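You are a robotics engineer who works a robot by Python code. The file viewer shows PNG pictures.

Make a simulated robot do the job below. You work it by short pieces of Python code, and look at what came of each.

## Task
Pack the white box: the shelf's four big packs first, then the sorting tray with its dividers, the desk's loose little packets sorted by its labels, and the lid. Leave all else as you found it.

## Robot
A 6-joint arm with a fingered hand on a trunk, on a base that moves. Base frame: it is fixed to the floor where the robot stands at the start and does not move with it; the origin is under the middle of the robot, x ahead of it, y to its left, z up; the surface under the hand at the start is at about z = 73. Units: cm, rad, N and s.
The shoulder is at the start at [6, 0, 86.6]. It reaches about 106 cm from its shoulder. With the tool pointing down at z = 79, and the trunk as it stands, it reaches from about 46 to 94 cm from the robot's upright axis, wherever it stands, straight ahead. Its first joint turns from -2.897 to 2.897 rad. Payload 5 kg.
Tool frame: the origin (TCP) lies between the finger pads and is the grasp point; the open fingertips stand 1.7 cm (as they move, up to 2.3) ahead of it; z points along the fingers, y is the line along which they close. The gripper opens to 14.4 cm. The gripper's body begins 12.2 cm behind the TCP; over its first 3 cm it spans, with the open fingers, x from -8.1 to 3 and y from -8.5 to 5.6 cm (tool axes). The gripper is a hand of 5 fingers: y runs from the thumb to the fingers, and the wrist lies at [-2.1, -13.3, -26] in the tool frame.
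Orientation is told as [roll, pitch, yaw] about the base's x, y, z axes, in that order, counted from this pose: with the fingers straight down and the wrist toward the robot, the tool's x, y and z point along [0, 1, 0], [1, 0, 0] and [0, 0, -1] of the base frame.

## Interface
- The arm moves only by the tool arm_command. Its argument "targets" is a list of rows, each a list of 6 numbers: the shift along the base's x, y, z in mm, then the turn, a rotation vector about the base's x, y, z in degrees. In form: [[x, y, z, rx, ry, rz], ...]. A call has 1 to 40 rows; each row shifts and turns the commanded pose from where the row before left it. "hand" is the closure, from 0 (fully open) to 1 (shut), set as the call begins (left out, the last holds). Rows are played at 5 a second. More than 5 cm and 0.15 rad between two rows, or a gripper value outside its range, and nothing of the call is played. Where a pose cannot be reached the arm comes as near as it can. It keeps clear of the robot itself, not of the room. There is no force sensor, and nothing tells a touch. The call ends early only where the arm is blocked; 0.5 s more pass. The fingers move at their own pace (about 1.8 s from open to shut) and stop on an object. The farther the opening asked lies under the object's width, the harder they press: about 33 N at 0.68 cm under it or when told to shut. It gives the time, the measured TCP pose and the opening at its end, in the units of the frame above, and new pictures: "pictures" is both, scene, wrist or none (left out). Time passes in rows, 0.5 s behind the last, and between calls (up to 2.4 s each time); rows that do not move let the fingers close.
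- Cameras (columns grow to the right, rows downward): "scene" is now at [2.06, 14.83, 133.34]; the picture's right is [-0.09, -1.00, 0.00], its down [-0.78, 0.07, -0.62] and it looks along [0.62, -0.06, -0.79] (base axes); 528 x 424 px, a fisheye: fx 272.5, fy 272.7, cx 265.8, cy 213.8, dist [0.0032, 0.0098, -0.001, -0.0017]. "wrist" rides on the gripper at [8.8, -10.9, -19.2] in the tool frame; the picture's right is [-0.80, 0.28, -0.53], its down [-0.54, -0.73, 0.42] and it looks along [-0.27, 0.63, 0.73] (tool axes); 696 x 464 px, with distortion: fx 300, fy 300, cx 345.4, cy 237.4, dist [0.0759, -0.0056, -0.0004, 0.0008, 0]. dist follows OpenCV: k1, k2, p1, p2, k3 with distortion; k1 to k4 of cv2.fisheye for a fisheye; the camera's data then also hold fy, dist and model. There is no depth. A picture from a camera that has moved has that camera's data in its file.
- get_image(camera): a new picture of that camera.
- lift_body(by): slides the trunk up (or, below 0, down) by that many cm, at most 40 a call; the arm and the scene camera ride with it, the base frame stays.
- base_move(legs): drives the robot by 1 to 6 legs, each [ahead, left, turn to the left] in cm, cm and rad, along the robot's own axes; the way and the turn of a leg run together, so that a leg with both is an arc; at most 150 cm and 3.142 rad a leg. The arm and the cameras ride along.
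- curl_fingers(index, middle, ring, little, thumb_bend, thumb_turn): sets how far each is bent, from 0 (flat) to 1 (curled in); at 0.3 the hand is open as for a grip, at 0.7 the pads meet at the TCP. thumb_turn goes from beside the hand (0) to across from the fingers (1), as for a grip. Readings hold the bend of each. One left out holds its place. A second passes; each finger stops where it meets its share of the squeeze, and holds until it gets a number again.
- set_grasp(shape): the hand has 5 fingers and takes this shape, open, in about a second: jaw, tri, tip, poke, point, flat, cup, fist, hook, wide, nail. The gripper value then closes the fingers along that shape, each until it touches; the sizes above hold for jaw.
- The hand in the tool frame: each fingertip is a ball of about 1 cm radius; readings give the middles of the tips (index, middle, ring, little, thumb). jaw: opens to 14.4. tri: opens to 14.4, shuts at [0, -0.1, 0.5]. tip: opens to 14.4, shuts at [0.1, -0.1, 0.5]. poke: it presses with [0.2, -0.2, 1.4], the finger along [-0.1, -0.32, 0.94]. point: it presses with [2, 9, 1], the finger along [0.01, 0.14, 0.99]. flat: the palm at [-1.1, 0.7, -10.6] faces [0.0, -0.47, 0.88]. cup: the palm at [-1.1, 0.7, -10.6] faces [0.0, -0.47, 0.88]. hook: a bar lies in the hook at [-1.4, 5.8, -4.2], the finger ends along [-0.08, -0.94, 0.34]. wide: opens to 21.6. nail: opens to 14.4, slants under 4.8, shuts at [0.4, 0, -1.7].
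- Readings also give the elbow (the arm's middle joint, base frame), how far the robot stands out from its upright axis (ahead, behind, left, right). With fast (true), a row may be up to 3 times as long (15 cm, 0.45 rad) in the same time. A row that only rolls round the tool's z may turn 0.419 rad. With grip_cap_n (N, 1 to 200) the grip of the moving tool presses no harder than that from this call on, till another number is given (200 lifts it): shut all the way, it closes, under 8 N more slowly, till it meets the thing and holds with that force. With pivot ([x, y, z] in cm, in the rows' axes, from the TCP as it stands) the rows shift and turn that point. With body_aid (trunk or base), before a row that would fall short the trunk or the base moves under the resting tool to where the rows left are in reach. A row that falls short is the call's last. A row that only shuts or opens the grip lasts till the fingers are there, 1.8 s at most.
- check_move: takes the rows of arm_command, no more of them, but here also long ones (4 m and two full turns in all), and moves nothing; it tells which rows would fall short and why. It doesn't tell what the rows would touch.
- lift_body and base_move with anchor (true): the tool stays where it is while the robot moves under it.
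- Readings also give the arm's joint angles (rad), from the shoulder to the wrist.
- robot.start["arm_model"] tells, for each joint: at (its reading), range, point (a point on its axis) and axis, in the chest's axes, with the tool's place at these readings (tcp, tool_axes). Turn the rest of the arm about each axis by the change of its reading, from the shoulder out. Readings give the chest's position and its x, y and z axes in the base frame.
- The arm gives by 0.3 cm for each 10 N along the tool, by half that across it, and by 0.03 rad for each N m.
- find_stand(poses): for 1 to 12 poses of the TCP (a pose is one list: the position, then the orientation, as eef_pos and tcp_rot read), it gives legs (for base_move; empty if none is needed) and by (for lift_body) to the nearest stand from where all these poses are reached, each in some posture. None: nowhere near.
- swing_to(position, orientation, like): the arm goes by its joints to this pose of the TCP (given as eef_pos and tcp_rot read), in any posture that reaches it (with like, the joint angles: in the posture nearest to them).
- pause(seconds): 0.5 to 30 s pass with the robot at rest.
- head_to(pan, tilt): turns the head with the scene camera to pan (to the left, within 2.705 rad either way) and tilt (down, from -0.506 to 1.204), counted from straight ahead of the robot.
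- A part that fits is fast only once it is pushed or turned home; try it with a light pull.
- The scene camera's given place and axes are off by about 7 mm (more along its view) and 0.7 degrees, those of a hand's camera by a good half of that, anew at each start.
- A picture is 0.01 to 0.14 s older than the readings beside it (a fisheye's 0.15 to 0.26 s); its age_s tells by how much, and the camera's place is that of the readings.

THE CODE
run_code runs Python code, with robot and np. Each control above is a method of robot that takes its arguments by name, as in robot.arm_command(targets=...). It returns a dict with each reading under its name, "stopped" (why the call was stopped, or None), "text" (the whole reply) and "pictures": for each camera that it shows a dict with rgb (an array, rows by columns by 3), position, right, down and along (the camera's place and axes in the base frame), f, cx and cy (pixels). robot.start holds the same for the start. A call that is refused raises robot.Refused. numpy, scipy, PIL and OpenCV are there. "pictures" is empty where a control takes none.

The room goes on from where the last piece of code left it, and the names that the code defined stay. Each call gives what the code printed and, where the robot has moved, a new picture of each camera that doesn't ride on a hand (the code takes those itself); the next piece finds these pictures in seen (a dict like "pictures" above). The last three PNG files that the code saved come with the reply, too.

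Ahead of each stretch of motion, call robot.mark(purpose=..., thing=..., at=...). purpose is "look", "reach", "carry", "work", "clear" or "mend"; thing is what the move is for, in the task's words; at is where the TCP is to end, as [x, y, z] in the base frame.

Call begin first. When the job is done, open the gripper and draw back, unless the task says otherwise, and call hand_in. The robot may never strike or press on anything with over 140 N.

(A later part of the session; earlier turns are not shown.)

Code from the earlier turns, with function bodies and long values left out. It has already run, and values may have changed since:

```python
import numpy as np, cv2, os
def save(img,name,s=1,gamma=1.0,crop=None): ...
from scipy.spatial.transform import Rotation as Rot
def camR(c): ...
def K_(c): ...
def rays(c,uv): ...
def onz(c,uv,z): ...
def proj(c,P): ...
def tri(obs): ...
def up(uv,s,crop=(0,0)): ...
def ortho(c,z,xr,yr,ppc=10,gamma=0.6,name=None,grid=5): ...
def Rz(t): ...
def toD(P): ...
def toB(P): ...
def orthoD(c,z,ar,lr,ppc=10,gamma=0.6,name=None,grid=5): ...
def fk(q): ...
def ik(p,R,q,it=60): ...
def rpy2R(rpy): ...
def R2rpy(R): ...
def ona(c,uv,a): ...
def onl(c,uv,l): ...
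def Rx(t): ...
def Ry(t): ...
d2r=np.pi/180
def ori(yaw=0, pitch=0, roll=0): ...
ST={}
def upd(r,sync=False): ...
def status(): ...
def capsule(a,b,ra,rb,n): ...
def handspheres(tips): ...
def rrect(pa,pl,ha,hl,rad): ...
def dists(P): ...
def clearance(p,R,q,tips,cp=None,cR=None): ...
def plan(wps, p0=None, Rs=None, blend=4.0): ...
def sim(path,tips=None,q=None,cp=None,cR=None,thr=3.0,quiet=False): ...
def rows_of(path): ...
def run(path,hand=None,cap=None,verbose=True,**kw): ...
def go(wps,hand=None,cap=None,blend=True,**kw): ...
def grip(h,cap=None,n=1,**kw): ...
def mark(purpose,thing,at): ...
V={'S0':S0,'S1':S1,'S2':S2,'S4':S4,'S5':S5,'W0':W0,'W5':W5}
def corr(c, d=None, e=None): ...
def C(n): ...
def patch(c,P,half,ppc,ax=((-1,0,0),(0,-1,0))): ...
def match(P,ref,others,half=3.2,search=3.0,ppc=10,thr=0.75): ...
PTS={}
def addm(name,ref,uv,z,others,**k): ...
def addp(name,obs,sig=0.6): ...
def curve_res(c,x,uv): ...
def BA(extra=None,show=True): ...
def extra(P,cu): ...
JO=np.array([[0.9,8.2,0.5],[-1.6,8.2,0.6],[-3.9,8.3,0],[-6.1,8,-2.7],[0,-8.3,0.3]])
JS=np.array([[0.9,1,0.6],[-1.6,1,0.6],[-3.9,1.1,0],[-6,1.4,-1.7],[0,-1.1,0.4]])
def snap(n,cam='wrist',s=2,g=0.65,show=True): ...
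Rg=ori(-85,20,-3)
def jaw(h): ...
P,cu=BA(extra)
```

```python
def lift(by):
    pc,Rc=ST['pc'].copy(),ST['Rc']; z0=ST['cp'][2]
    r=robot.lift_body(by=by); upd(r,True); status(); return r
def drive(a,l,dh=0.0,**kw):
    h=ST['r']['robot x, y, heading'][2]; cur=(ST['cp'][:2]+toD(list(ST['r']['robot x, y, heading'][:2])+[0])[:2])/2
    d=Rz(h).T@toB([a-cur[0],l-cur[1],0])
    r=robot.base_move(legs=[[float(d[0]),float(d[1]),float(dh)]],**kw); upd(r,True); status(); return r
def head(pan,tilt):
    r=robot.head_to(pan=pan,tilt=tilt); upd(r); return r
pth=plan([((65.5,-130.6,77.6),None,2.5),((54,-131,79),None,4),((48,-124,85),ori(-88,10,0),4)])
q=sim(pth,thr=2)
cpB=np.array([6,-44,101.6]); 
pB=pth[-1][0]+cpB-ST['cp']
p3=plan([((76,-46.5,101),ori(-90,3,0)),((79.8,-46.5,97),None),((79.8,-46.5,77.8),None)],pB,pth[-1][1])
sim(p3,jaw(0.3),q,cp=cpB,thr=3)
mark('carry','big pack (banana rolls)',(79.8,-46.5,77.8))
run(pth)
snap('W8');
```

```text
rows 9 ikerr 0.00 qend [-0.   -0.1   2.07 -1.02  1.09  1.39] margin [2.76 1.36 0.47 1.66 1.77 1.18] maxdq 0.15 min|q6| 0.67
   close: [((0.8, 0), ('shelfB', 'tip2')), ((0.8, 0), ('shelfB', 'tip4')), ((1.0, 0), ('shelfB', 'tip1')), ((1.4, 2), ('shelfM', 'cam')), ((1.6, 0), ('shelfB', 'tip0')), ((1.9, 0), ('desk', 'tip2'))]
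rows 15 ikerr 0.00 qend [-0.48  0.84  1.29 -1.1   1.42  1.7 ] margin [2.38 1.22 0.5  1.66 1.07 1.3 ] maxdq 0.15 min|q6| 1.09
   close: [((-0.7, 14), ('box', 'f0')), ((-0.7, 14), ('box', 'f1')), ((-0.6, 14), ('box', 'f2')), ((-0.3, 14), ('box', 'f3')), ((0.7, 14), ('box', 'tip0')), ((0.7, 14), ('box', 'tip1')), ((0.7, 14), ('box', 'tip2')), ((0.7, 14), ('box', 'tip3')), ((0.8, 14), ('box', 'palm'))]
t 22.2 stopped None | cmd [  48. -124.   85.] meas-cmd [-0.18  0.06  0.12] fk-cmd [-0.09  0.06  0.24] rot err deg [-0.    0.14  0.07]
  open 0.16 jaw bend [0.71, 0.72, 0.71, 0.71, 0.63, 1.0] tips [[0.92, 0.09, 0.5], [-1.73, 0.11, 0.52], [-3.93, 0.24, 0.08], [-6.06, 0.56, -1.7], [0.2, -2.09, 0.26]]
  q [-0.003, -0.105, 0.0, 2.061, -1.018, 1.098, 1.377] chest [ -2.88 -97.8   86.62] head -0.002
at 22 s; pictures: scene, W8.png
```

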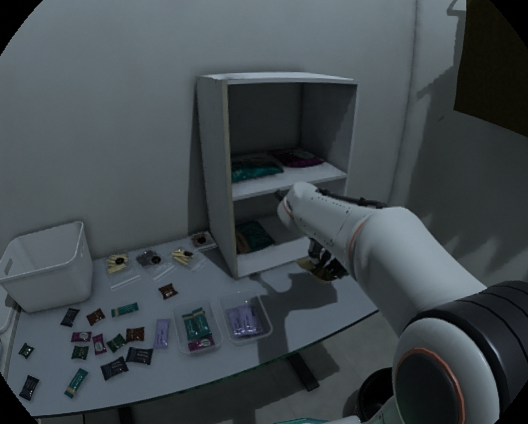

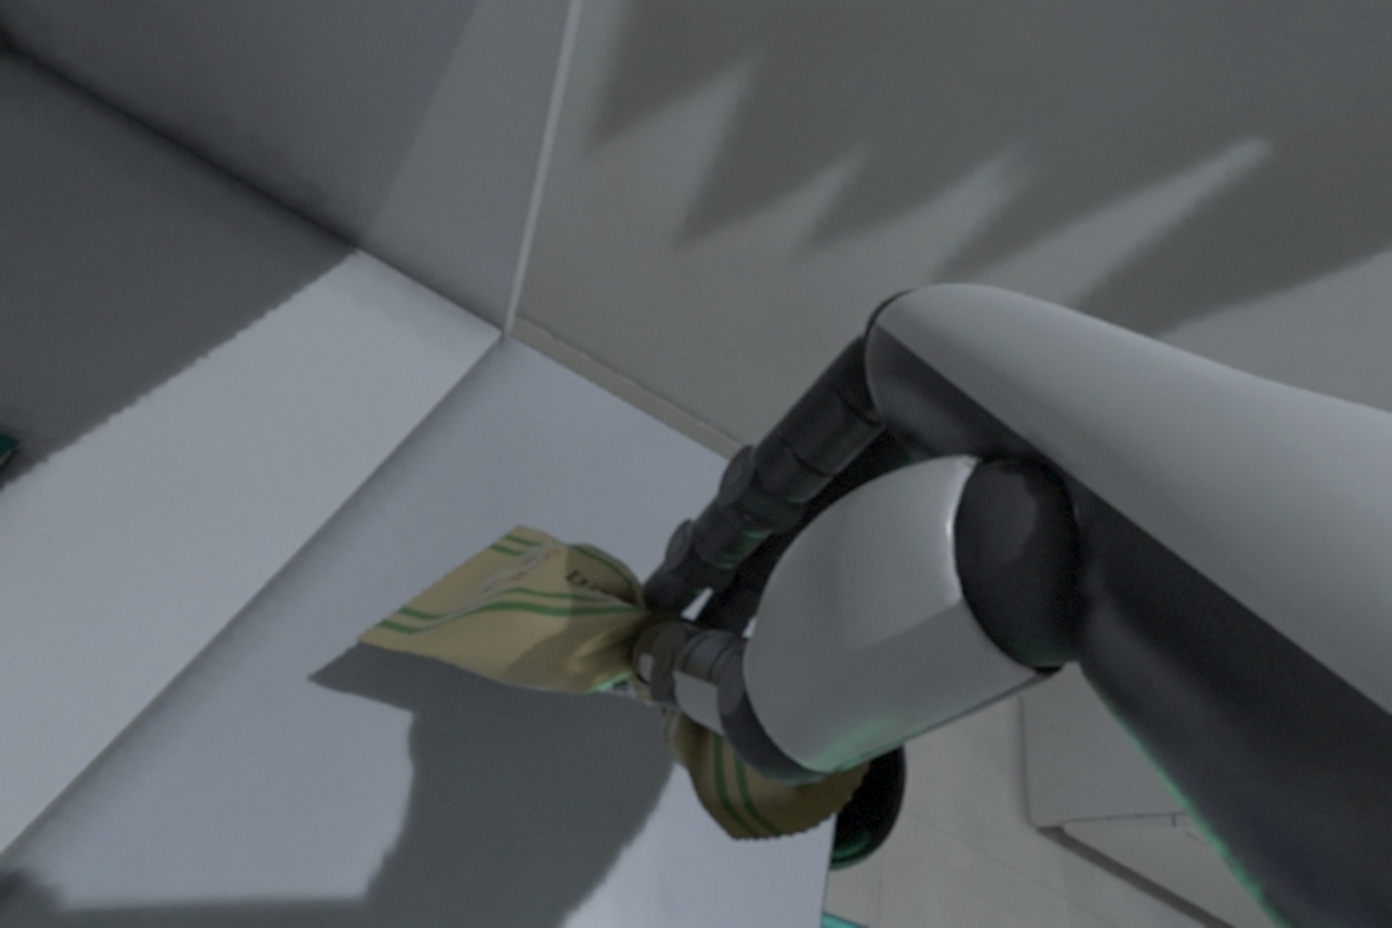

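```python
lift(15)
drive(6,-44)
head(0.15,0.85)
snap('S9','scene'); snap('W9');
```

```text
t 27.4 stopped None | cmd [  47.93 -123.89  100.  ] meas-cmd [-0.05  0.01 -0.01] fk-cmd [ 0.05 -0.01  0.01] rot err deg [-0.05 -0.02  0.01]
  open 0.05 jaw bend [0.71, 0.72, 0.71, 0.71, 0.65, 1.0] tips [[0.74, -0.14, 0.41], [-1.73, 0.11, 0.52], [-3.85, 0.31, 0.01], [-6.06, 0.56, -1.7], [0.17, -1.27, 0.14]]
  q [-0.003, -0.103, 0.0, 2.059, -1.016, 1.098, 1.375] chest [ -2.88 -97.79 101.41] head -0.002
t 30.7 stopped None | cmd [ 56.79 -70.39 100.19] meas-cmd [-0.05  0.08 -0.17] fk-cmd [ 0.05 -0.08  0.17] rot err deg [-0.01 -0.    0.04]
  open 0.04 jaw bend [0.71, 0.72, 0.71, 0.71, 0.65, 1.0] tips [[0.74, -0.14, 0.41], [-1.54, -0.03, 0.58], [-3.85, 0.31, 0.01], [-6.06, 0.56, -1.7], [0.17, -1.27, 0.14]]
  q [-0.003, -0.105, 0.0, 2.059, -1.018, 1.1, 1.375] chest [  6.04 -44.31 101.65] head -0.002
at 33 s; pictures: scene, S9.png, W9.png
```

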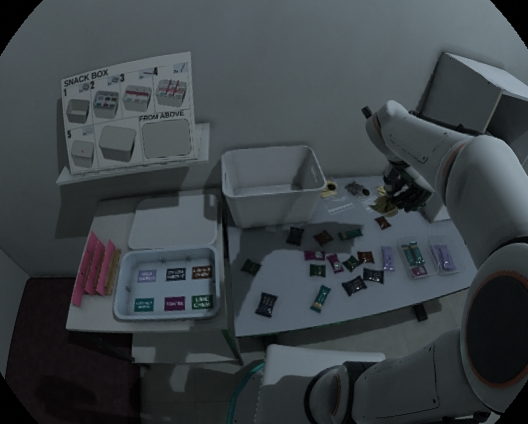

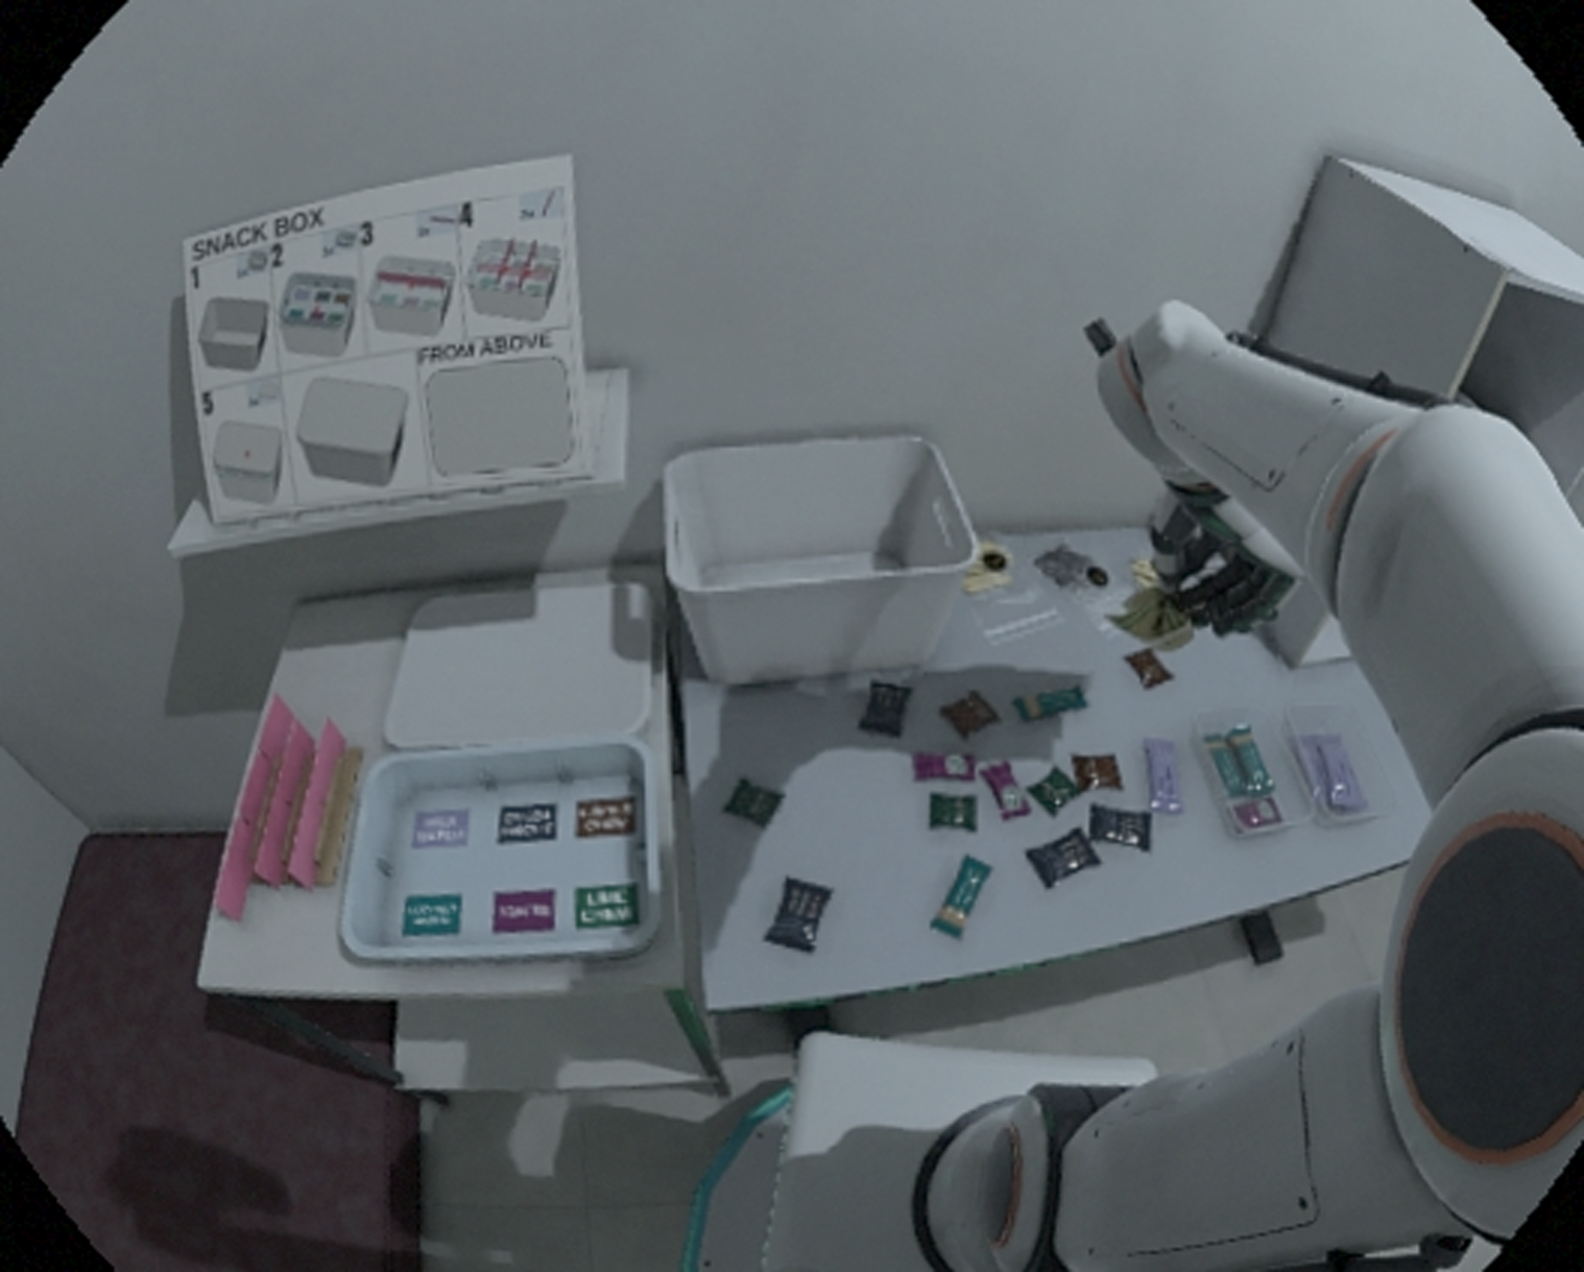

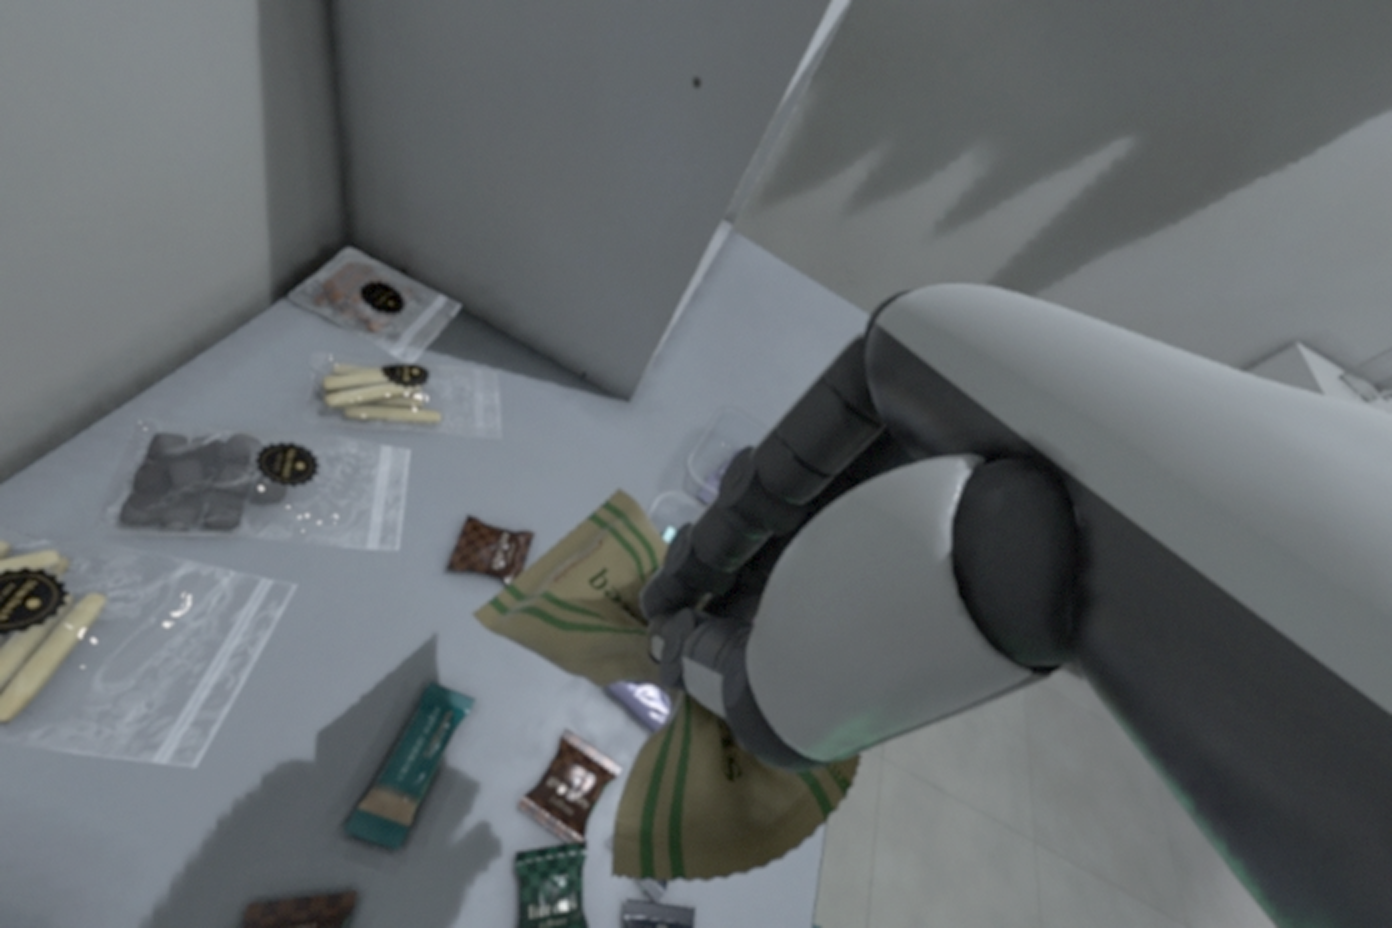

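```python
Rb=ori(-90,2,0)
pth=plan([((68,-57,104),None,4),((80.5,-46,102),Rb,4),((80.8,-46,88),None,3.5)])
sim(pth,thr=2)
run(pth)
snap('W10'); snap('S10','scene');
```

```text
rows 15 ikerr 0.00 qend [-0.49  0.77  1.15 -1.15  1.65  1.46] margin [2.37 1.29 0.51 1.6  0.95 1.54] maxdq 0.19 min|q6| 1.10
   close: []
t 40.0 stopped None | cmd [ 80.8 -46.   88. ] meas-cmd [-0.    0.03 -0.24] fk-cmd [ 0.03  0.22 -0.03] rot err deg [-0.11 -0.12  0.15]
  open 0.04 jaw bend [0.71, 0.72, 0.71, 0.71, 0.65, 1.0] tips [[0.74, -0.14, 0.41], [-1.54, -0.03, 0.58], [-3.85, 0.31, 0.01], [-6.06, 0.56, -1.7], [-0.02, -1.28, 0.04]]
  q [-0.489, 0.766, 0.0, 1.155, -1.15, 1.653, 1.464] chest [  6.16 -44.05 101.58] head -0.002
at 41 s; pictures: scene, W10.png, S10.png
```

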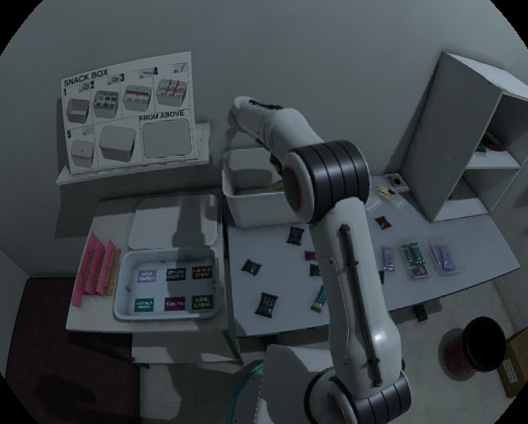

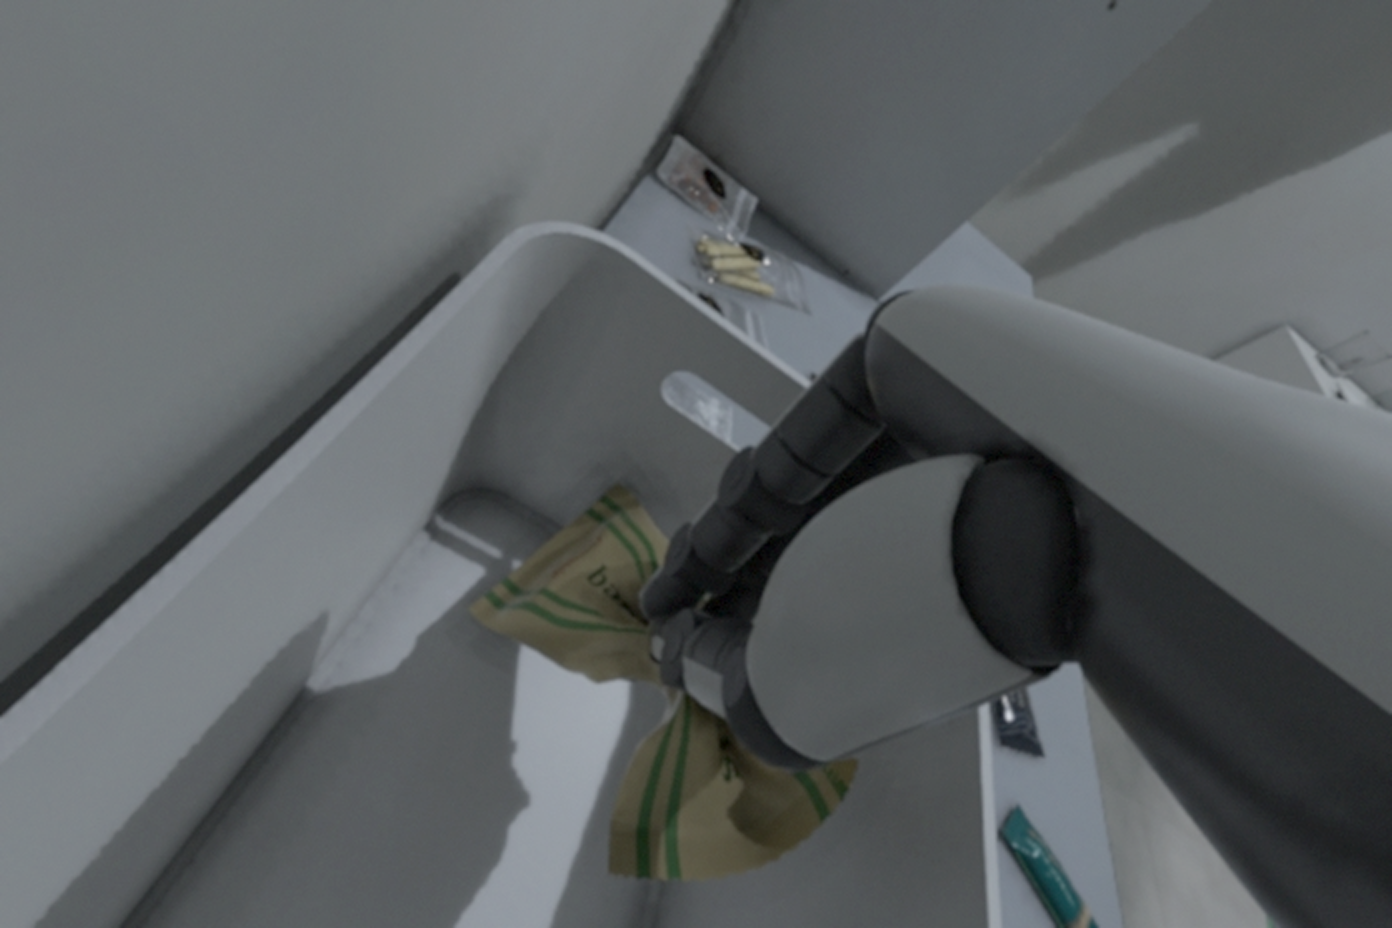

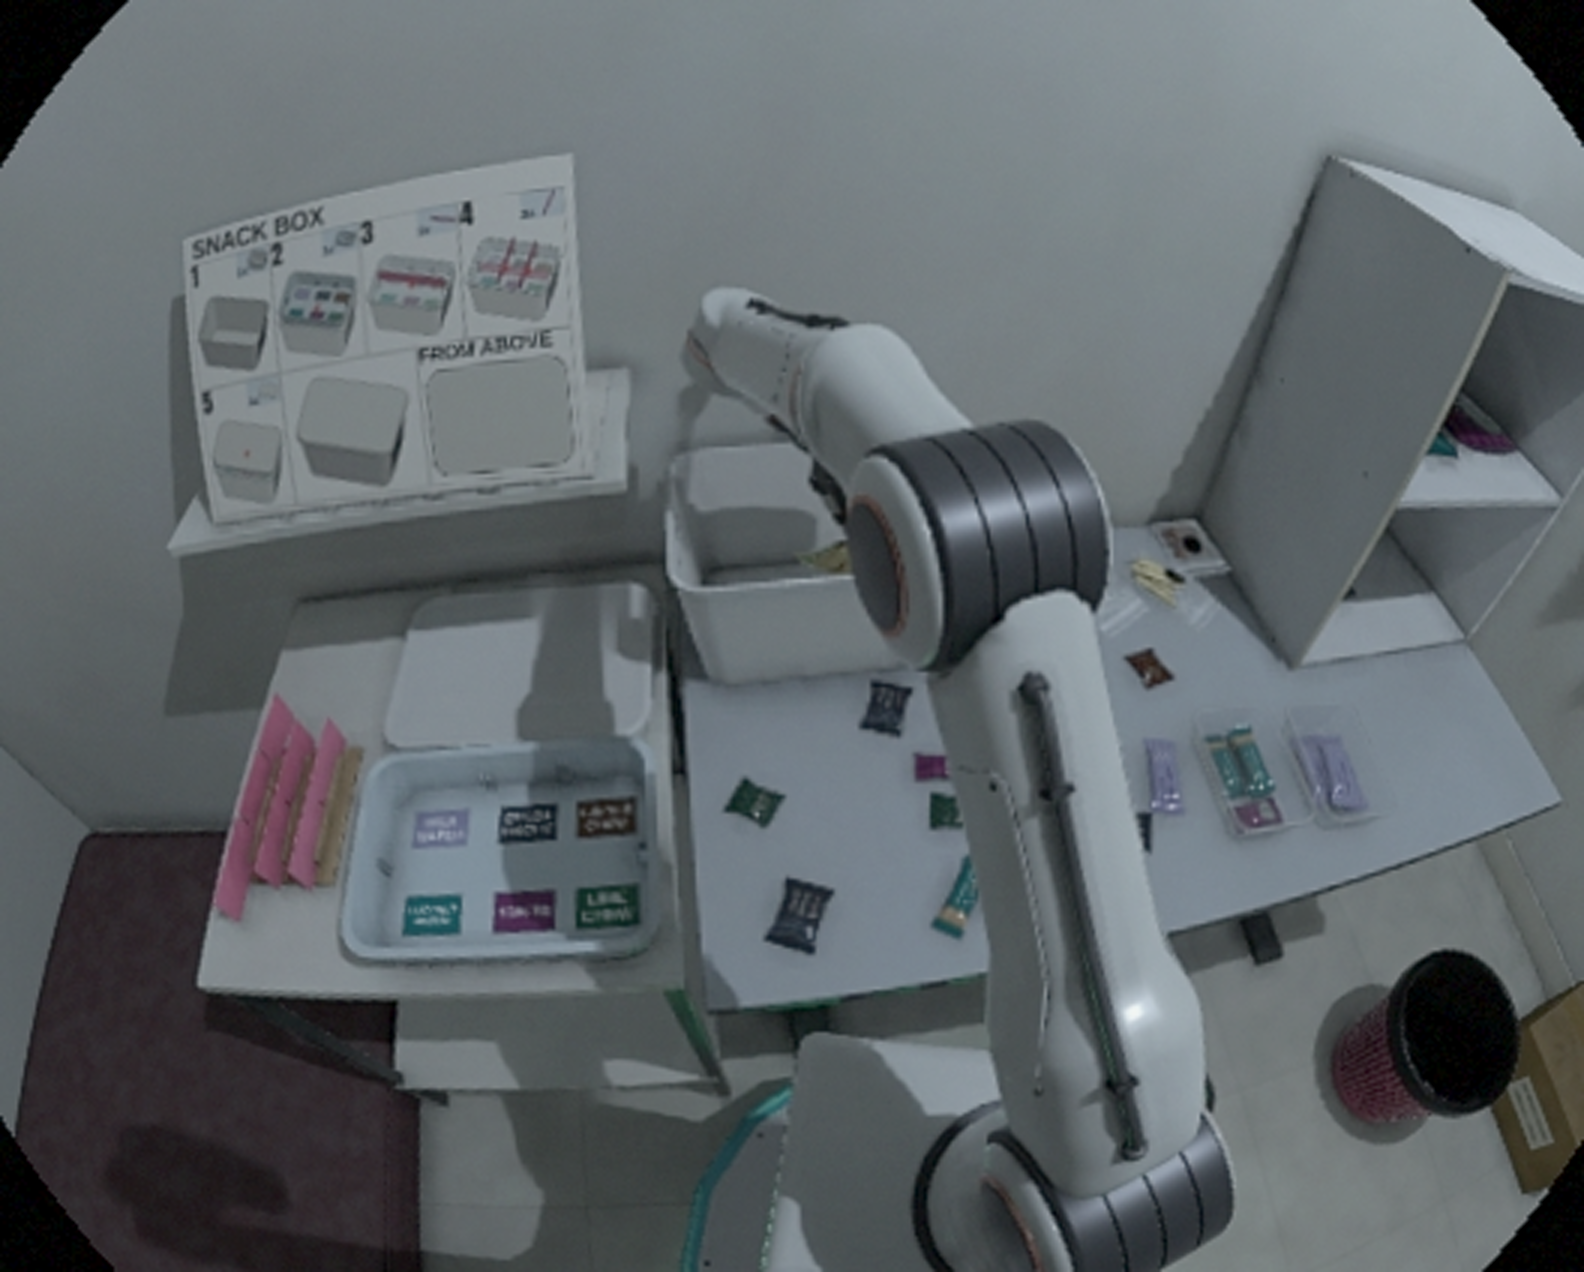

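```python
pth=plan([((81.0,-46,79.5),None,3)])
sim(pth,jaw(0.4),thr=2)
run(pth)
mark('clear','big pack (banana rolls)',(80,-45,100))
grip(0.42)
snap('W11');
```

```text
rows 5 ikerr 0.00 qend [-0.48  0.86  1.2  -1.11  1.5   1.62] margin [2.37 1.2  1.12 1.71 1.21 1.39] maxdq 0.05 min|q6| 1.50
   close: [((0.2, 4), ('box', 'f0')), ((0.3, 4), ('box', 'f1')), ((0.3, 4), ('box', 'f2')), ((0.8, 4), ('box', 'f3'))]
t 44.9 stopped None | cmd [ 81.  -46.   79.5] meas-cmd [ 0.04  0.06 -0.27] fk-cmd [ 0.12  0.13 -0.1 ] rot err deg [-0.11 -0.12  0.15]
  open 0.04 jaw bend [0.71, 0.72, 0.71, 0.71, 0.65, 1.0] tips [[0.74, -0.14, 0.41], [-1.54, -0.03, 0.58], [-3.85, 0.31, 0.01], [-6.06, 0.56, -1.7], [-0.02, -1.28, 0.04]]
  q [-0.487, 0.869, 0.0, 1.197, -1.114, 1.504, 1.614] chest [  6.17 -44.04 101.59] head -0.002
t 46.2 stopped None | cmd [ 81.  -46.   79.5] meas-cmd [ 0.02  0.04 -0.24] fk-cmd [0.12 0.1  0.04] rot err deg [-0.23  0.11  0.2 ]
  open 8.39 jaw bend [0.46, 0.47, 0.47, 0.47, 0.47, 1.0] tips [[0.91, 5.26, 0.62], [-1.61, 5.24, 0.65], [-3.91, 5.22, 0.03], [-6.02, 5.52, -1.75], [-0.02, -5.33, 0.36]]
  q [-0.487, 0.867, 0.0, 1.197, -1.115, 1.506, 1.613] chest [  6.16 -44.05 101.58] head -0.002
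at 46 s; pictures: scene, W11.png
```

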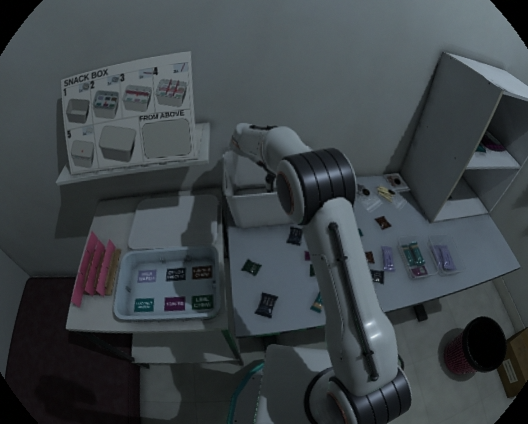

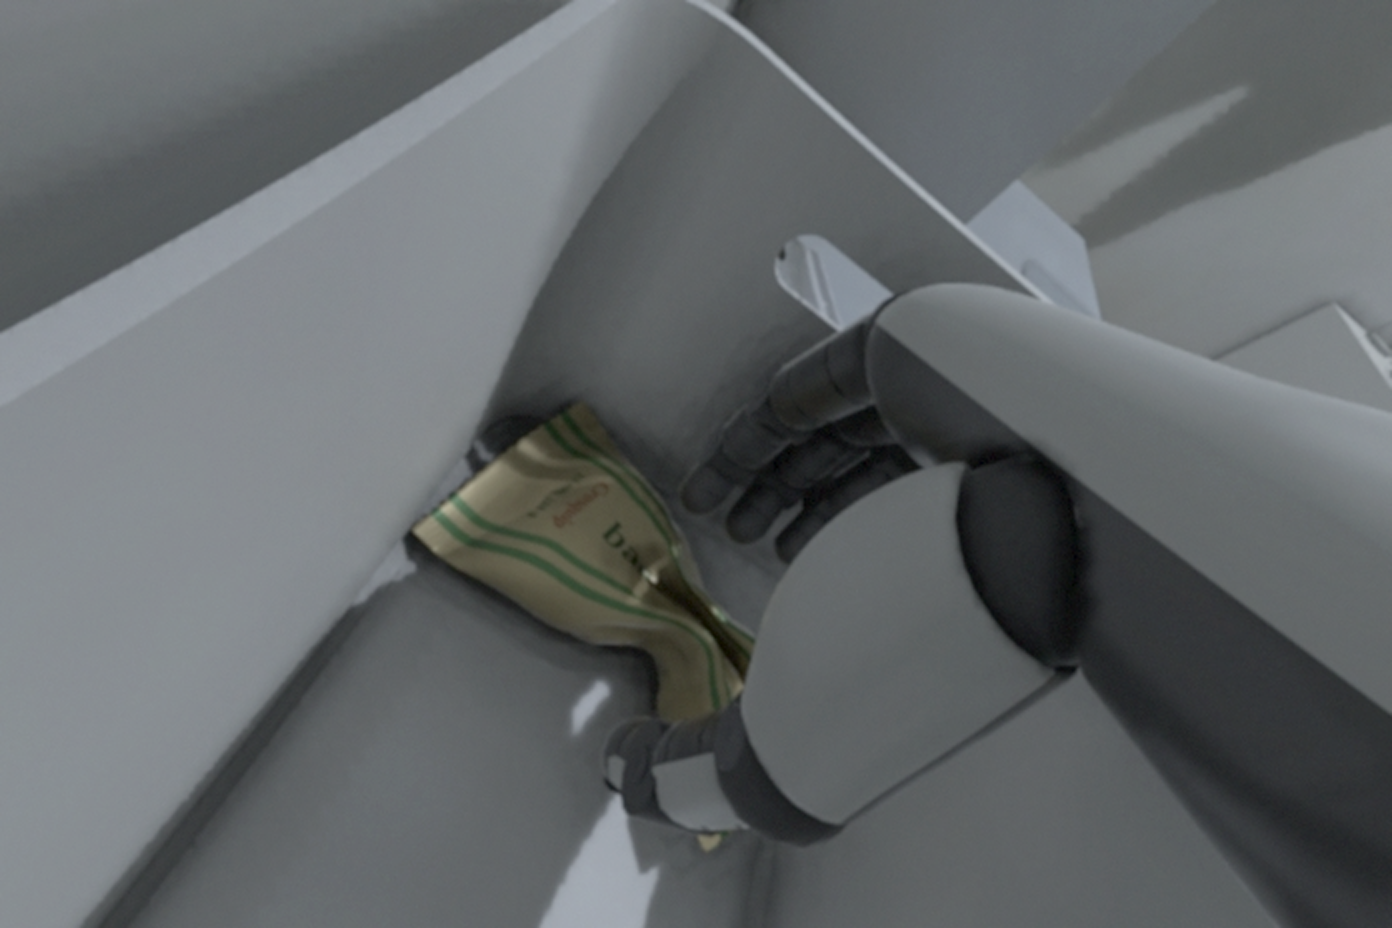

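```python
Rd=ori(0,20,0)
pth=plan([((81,-44.5,90),None,4),((78,-46,101),None),((62,-58,101),Rd)])
q=sim(pth,jaw(0.42),thr=2)
cpS=np.array([-8,-100,101.6]); pS=pth[-1][0]+cpS-ST['cp']; print(pS)
Rd2=ori(0,30,0)
p2=plan([((56,-114,84),Rd2),((82,-114.5,80.5),None),((82,-114.5,77.3),None),((67,-120.5,77.3),None)],pS,Rd)
sim(p2,jaw(1),q,cp=cpS)
print('bin',onz(C('S10'),up([(1415,975),(1395,1050),(1455,950),(1517,1030),(1460,1113)],3),28))
run(pth,hand=0.42)
snap('W12'); snap('S12','scene');
```

```text
rows 19 ikerr 0.00 qend [ 0.18 -0.28  2.34  1.12  0.47 -1.6 ] margin [2.36 1.18 0.23 1.64 1.03 1.39] maxdq 1.13 min|q6| 0.18
   close: [((0.6, 0), ('box', 'f0')), ((0.6, 0), ('box', 'f1')), ((0.6, 0), ('box', 'f2')), ((1.1, 0), ('box', 'f3'))]
[  47.84 -113.95  101.02]
rows 17 ikerr 0.00 qend [ 0.15  0.68  1.93  2.28  0.83 -3.02] margin [ 2.69  1.19  0.17  0.4   2.03 -0.07] maxdq 0.43 min|q6| 0.45
   close: [((-0.4, 11), ('shelfL', 'cam')), ((1.1, 16), ('shelfB', 'tip4')), ((1.9, 13), ('shelfB', 'tip0')), ((1.9, 13), ('shelfB', 'tip1')), ((2.0, 16), ('shelfB', 'th')), ((2.3, 13), ('desk', 'tip4')), ((2.5, 11), ('shelfL', 'stalk')), ((2.5, 13), ('shelfB', 'tip2')), ((2.7, 10), ('shelfM', 'wrist'))]
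bin [[  24.22 -141.1    28.  ]
 [  13.2  -130.2    28.  ]
 [  25.34 -153.44   28.  ]
 [   5.39 -161.09   28.  ]
 [  -2.8  -139.63   28.  ]]
t 51.9 stopped None | cmd [ 62. -58. 101.] meas-cmd [ 2.66  2.05 -0.13] fk-cmd [ 2.48  2.01 -0.2 ] rot err deg [  2.53   2.51 -14.35]
  open 8.4 jaw bend [0.47, 0.47, 0.47, 0.47, 0.47, 1.0] tips [[0.91, 5.26, 0.62], [-1.61, 5.24, 0.65], [-3.91, 5.22, 0.03], [-6.02, 5.52, -1.75], [-0.02, -5.33, 0.36]]
  q [-0.051, -0.253, 0.0, 2.293, 0.035, 0.18, -0.087] chest [  5.9  -44.19 101.44] head -0.002
at 52 s; pictures: scene, W12.png, S12.png
```

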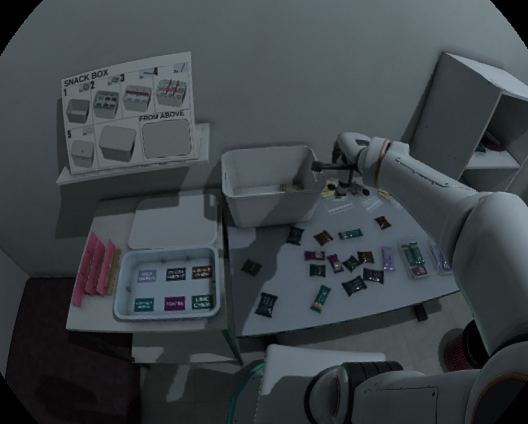

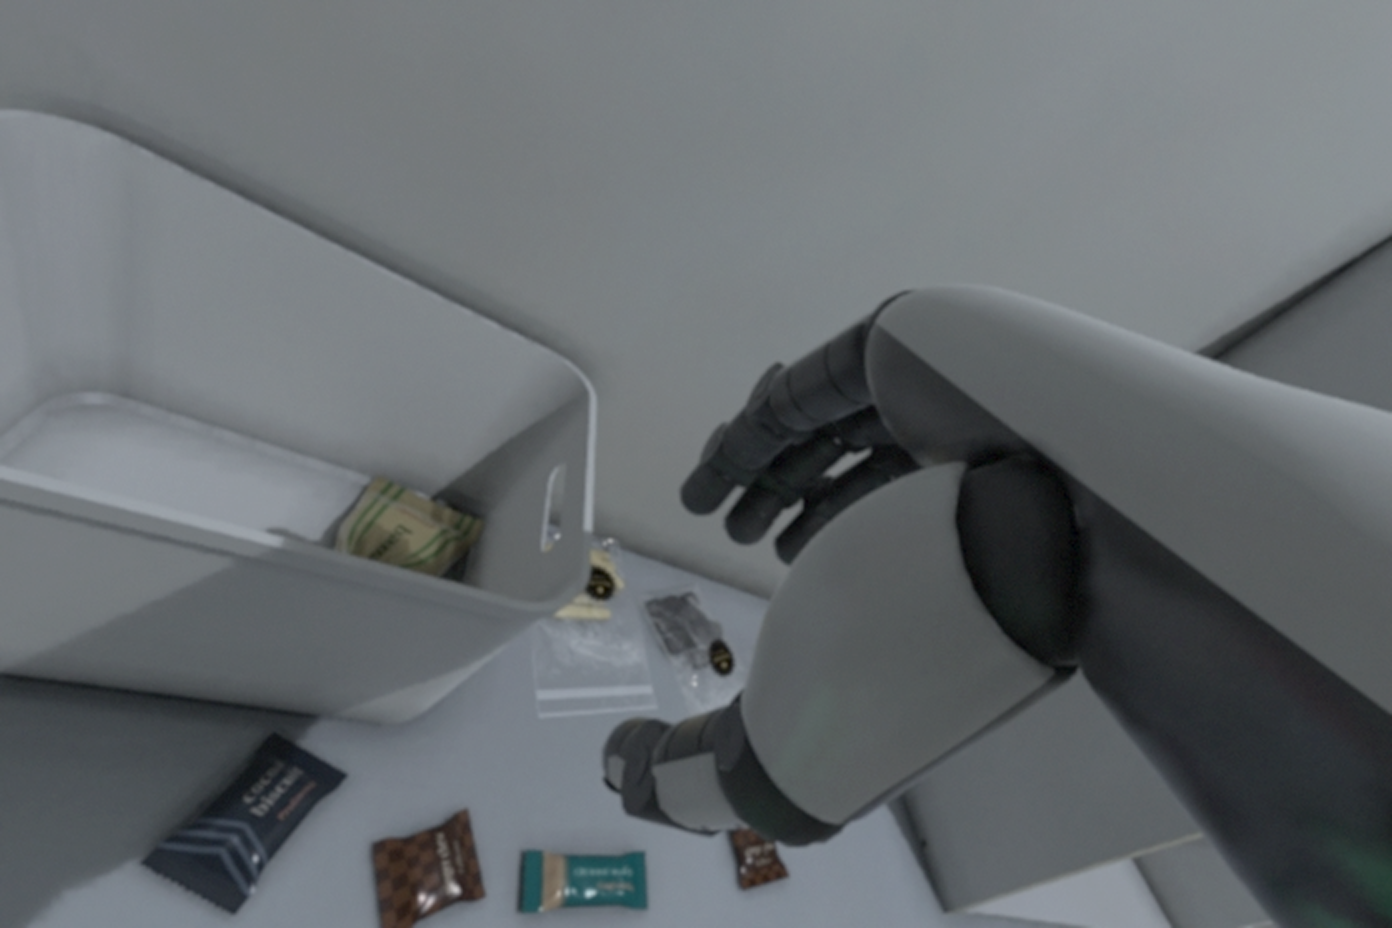

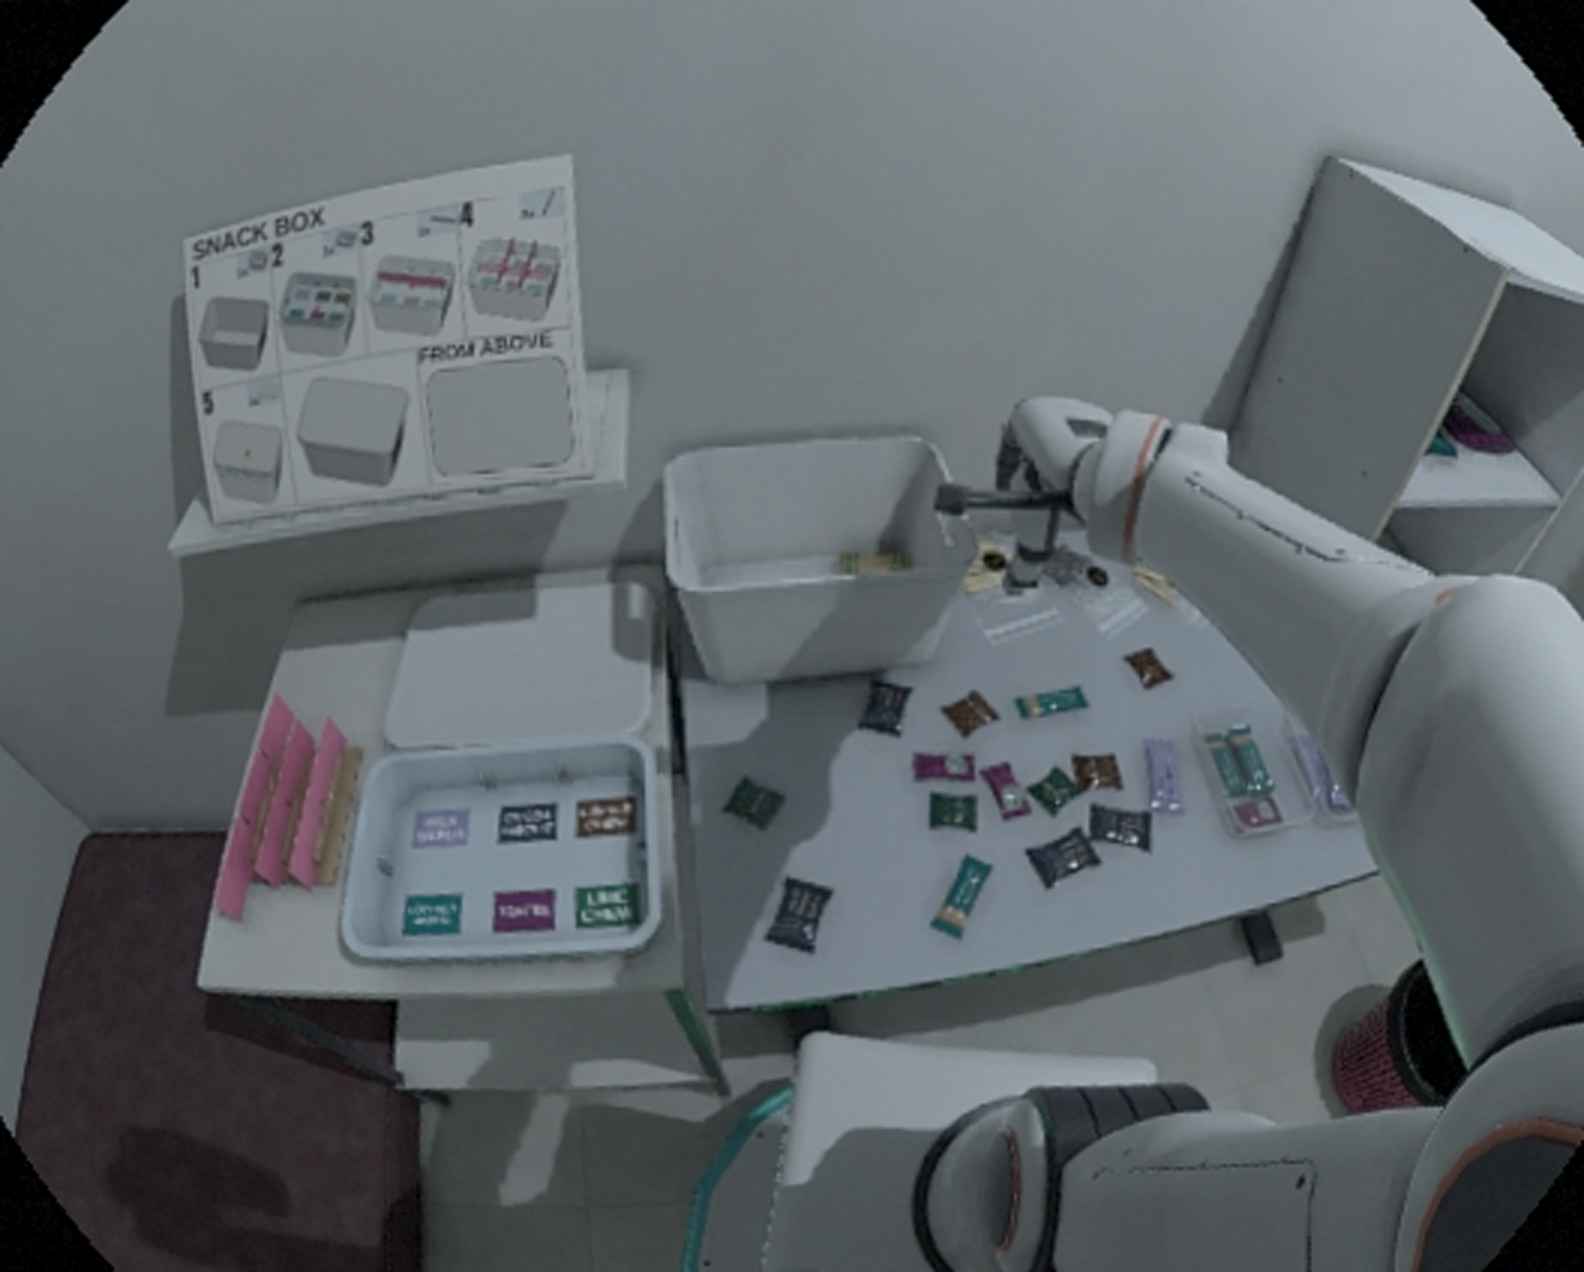

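```python
print(ST['r']['text'])
for p,R in pth[-6:]: print(p,Rot.from_matrix(ST['R']@R.T).as_rotvec()/d2r, ST['p']-p)
print(robot.check_move(targets=[[0,0,0,0,0,0]])['text'])
```

```text
clock: 51.9
eef_pos: [77.83, -35.42, 100.87]
tcp_rot: [0.04, -0.3, 0.023]
opening: 8.4
shape: jaw
bend: [0.47, 0.47, 0.47, 0.47, 0.47, 1.0]
fingertips: [[0.91, 5.26, 0.62], [-1.61, 5.24, 0.65], [-3.91, 5.22, 0.03], [-6.02, 5.52, -1.75], [-0.02, -5.33, 0.36]]
joint angles: [-0.051, -0.253, 0.0, 2.293, 0.035, 0.18, -0.087]
elbow: [19.2, -40.93, 136.97]
out of reach, approached as far as the arm can: row 17 (row 17: the arm can't take that pose from this posture; short by 1.3 cm and 0.105 rad)
joints allow a turn about the tool's z of: [0.0, 0.0]
trunk travel left (down, up): [-42.4, 16.6]
robot x, y, heading: [18.04, -40.62, -0.002]
stands out: [67.6, 31.9, 31.9, 31.9]
chest position: [18.14, -40.73, 101.44]
chest axes: [[1.0, -0.0031, -0.0005], [0.0031, 1.0, -0.0005], [0.0005, 0.0005, 1.0]]
head pan, tilt: [0.148, 0.848]
[ 67.49 -53.88 101.  ] [-3.31 -2.28 16.09] [-2.83 -2.07 -0.13]
[ 66.15 -54.89 101.  ] [-1.89 -1.11  8.65] [-1.48 -1.06 -0.13]
[ 64.81 -55.9  101.  ] [-0.46  0.06  1.21] [-0.14 -0.06 -0.13]
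[ 63.46 -56.9  101.  ] [ 0.97  1.23 -6.23] [ 1.2   0.95 -0.13]
[ 62.41 -57.69 101.  ] [  2.1    2.15 -12.09] [ 2.26  1.74 -0.13]
[ 62. -58. 101.] [  2.53   2.51 -14.35] [ 2.66  2.05 -0.13]
every row is in reach
fingertips at the last pose, as now bent (base frame): [[82.9, -34.4, 101.9], [83.0, -36.9, 101.8], [82.9, -39.3, 102.3], [82.8, -41.4, 103.9], [72.9, -35.6, 98.9]]
at 52 s; pictures: scene
```

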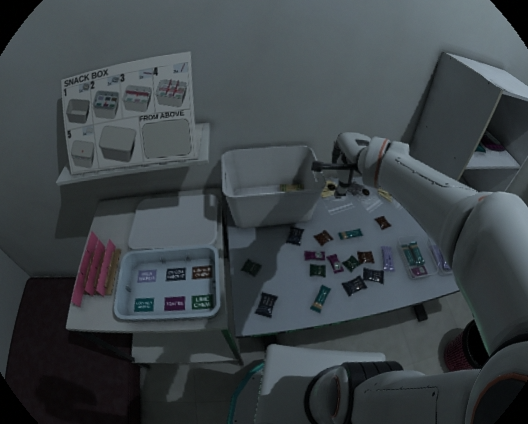

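```python
upd(ST['r'],True)
def run(path,hand=None,cap=None,verbose=True,**kw):
    for i in range(0,len(path),40):
        ch=path[i:i+40]; a=dict(targets=rows_of(ch),**kw)
        if hand is not None: a['hand']=float(hand)
        if cap is not None: a['grip_cap_n']=cap
        r=robot.arm_command(**a)
        ST['pc'],ST['Rc']=np.array(ch[-1][0]),ch[-1][1]; upd(r)
        if r['stopped'] or 'out of reach' in r['text']:
            print('STOPPED:',r['text']); status(); upd(r,True); raise RuntimeError('stopped')
    if verbose: status()
    return r
_hs=handspheres
def handspheres(tips):
    S,N=_hs(tips); S=S.copy()
    for i,n in enumerate(N):
        if n=='wrist': S[i,3]=min(S[i,3],6.1) if S[i,3]>6 else S[i,3]-0.4
        if n=='cam': S[i,3]=2.4
    return S,N
WO=np.array([[0.9,11.8,-2.2],[-1.6,11.8,-2.2],[-3.9,11.8,-2.6],[-6.1,11,-5],[0,-11.9,-2.2]])
def wide(op):
    if op<=14.4: return jaw(1-op/14.4)
    t=(op-14.4)/7.2; return JO*(1-t)+WO*t
cpS=np.array([-6,-82,101.5]); d=cpS-ST['cp']
w={}
for t in np.linspace(0,1,11):
    for k,v in clearance(ST['pc']+t*d,ST['Rc'],ST['q'],ST['tips'],ST['cp']+t*d).items():
        if v<min(4,w.get(k,9)): w[k]=round(float(v),1)
print(w)
pS=ST['pc']+d; print(pS)
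p2=plan([((47,-104,97),ori(0,2)),((52,-112.8,80),ori(0,12)),((71,-112.8,75.8),ori(0,13)),((71.2,-112.8,73.7),ori(0,7.5)),((59,-113.5,73.7),None)],pS,ST['Rc'])
sim(p2,WO,cp=cpS)
```

```text
{}
[ 52.67 -93.78 100.9 ]
rows 17 ikerr 0.00 qend [ 0.35  0.65  1.81  1.42  0.5  -2.17] margin [2.43 1.21 0.27 1.35 2.2  0.7 ] maxdq 0.43 min|q6| 0.18
   close: [((0.2, 14), ('desk', 'tip4')), ((1.4, 0), ('shelfL', 'tip2')), ((1.5, 16), ('desk', 'th')), ((1.7, 1), ('shelfL', 'tip1')), ((1.8, 1), ('shelfM', 'tip2')), ((1.9, 1), ('shelfM', 'tip1')), ((2.1, 0), ('shelfL', 'f2')), ((2.1, 16), ('shelfB', 'tip0')), ((2.1, 16), ('shelfB', 'tip1')), ((2.3, 1), ('shelfL', 'f1'))]
at 52 s; pictures: none, as the robot has not moved
```

```python
mark('reach','big pack (lower coconut wafer)',(70,-112.8,74))
drive(-6,-82)
pth=plan([((48,-103,97),ori(0,2)),((50,-112.8,85),ori(0,10))])
sim(pth,JO)
run(pth,hand=0.0)
r=robot.set_grasp(shape='wide'); upd(r); status()
head(-0.35,0.7)
snap('W13'); snap('S13','scene');
```

```text
t 54.4 stopped None | cmd [ 52.65 -93.85 100.92] meas-cmd [-0.05  0.05 -0.02] fk-cmd [ 0.05 -0.05  0.02] rot err deg [ 0.01  0.02 -0.04]
  open 8.4 jaw bend [0.47, 0.47, 0.47, 0.47, 0.47, 1.0] tips [[0.91, 5.26, 0.62], [-1.61, 5.24, 0.65], [-3.91, 5.22, 0.03], [-6.02, 5.52, -1.75], [-0.02, -5.33, 0.36]]
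  q [-0.051, -0.255, 0.0, 2.293, 0.038, 0.18, -0.089] chest [ -5.89 -82.12 101.48] head -0.003
rows 9 ikerr 0.00 qend [ 0.47  0.27  2.09  1.2   0.63 -2.07] margin [2.39 1.21 0.27 1.66 2.21 0.94] maxdq 0.39 min|q6| 0.18
   close: []
t 57.3 stopped None | cmd [  50.  -112.8   85. ] meas-cmd [0.13 0.16 0.07] fk-cmd [0.07 0.08 0.07] rot err deg [-0.17  0.2  -0.1 ]
  open 13.46 jaw bend [0.31, 0.3, 0.3, 0.3, 0.34, 0.97] tips [[0.87, 8.05, 0.44], [-1.63, 8.21, 0.61], [-3.91, 8.39, -0.02], [-6.02, 7.93, -2.72], [0.06, -8.21, 0.32]]
  q [0.468, 0.267, 0.0, 2.087, 1.197, 0.62, -2.054] chest [ -5.88 -82.14 101.52] head -0.003
t 58.3 stopped None | cmd [  50.  -112.8   85. ] meas-cmd [0.13 0.14 0.07] fk-cmd [0.04 0.04 0.07] rot err deg [-0.17  0.09 -0.1 ]
  open 21.39 wide bend [0.14, 0.16, 0.14, 0.01, 0.0, 1.0] tips [[0.84, 11.66, -2.46], [-1.58, 11.49, -2.29], [-3.88, 11.45, -2.42], [-6.37, 10.73, -5.12], [0.01, -11.93, -2.04]]
  q [0.469, 0.267, 0.0, 2.087, 1.197, 0.621, -2.056] chest [ -5.88 -82.15 101.52] head -0.003
at 60 s; pictures: scene, W13.png, S13.png
```

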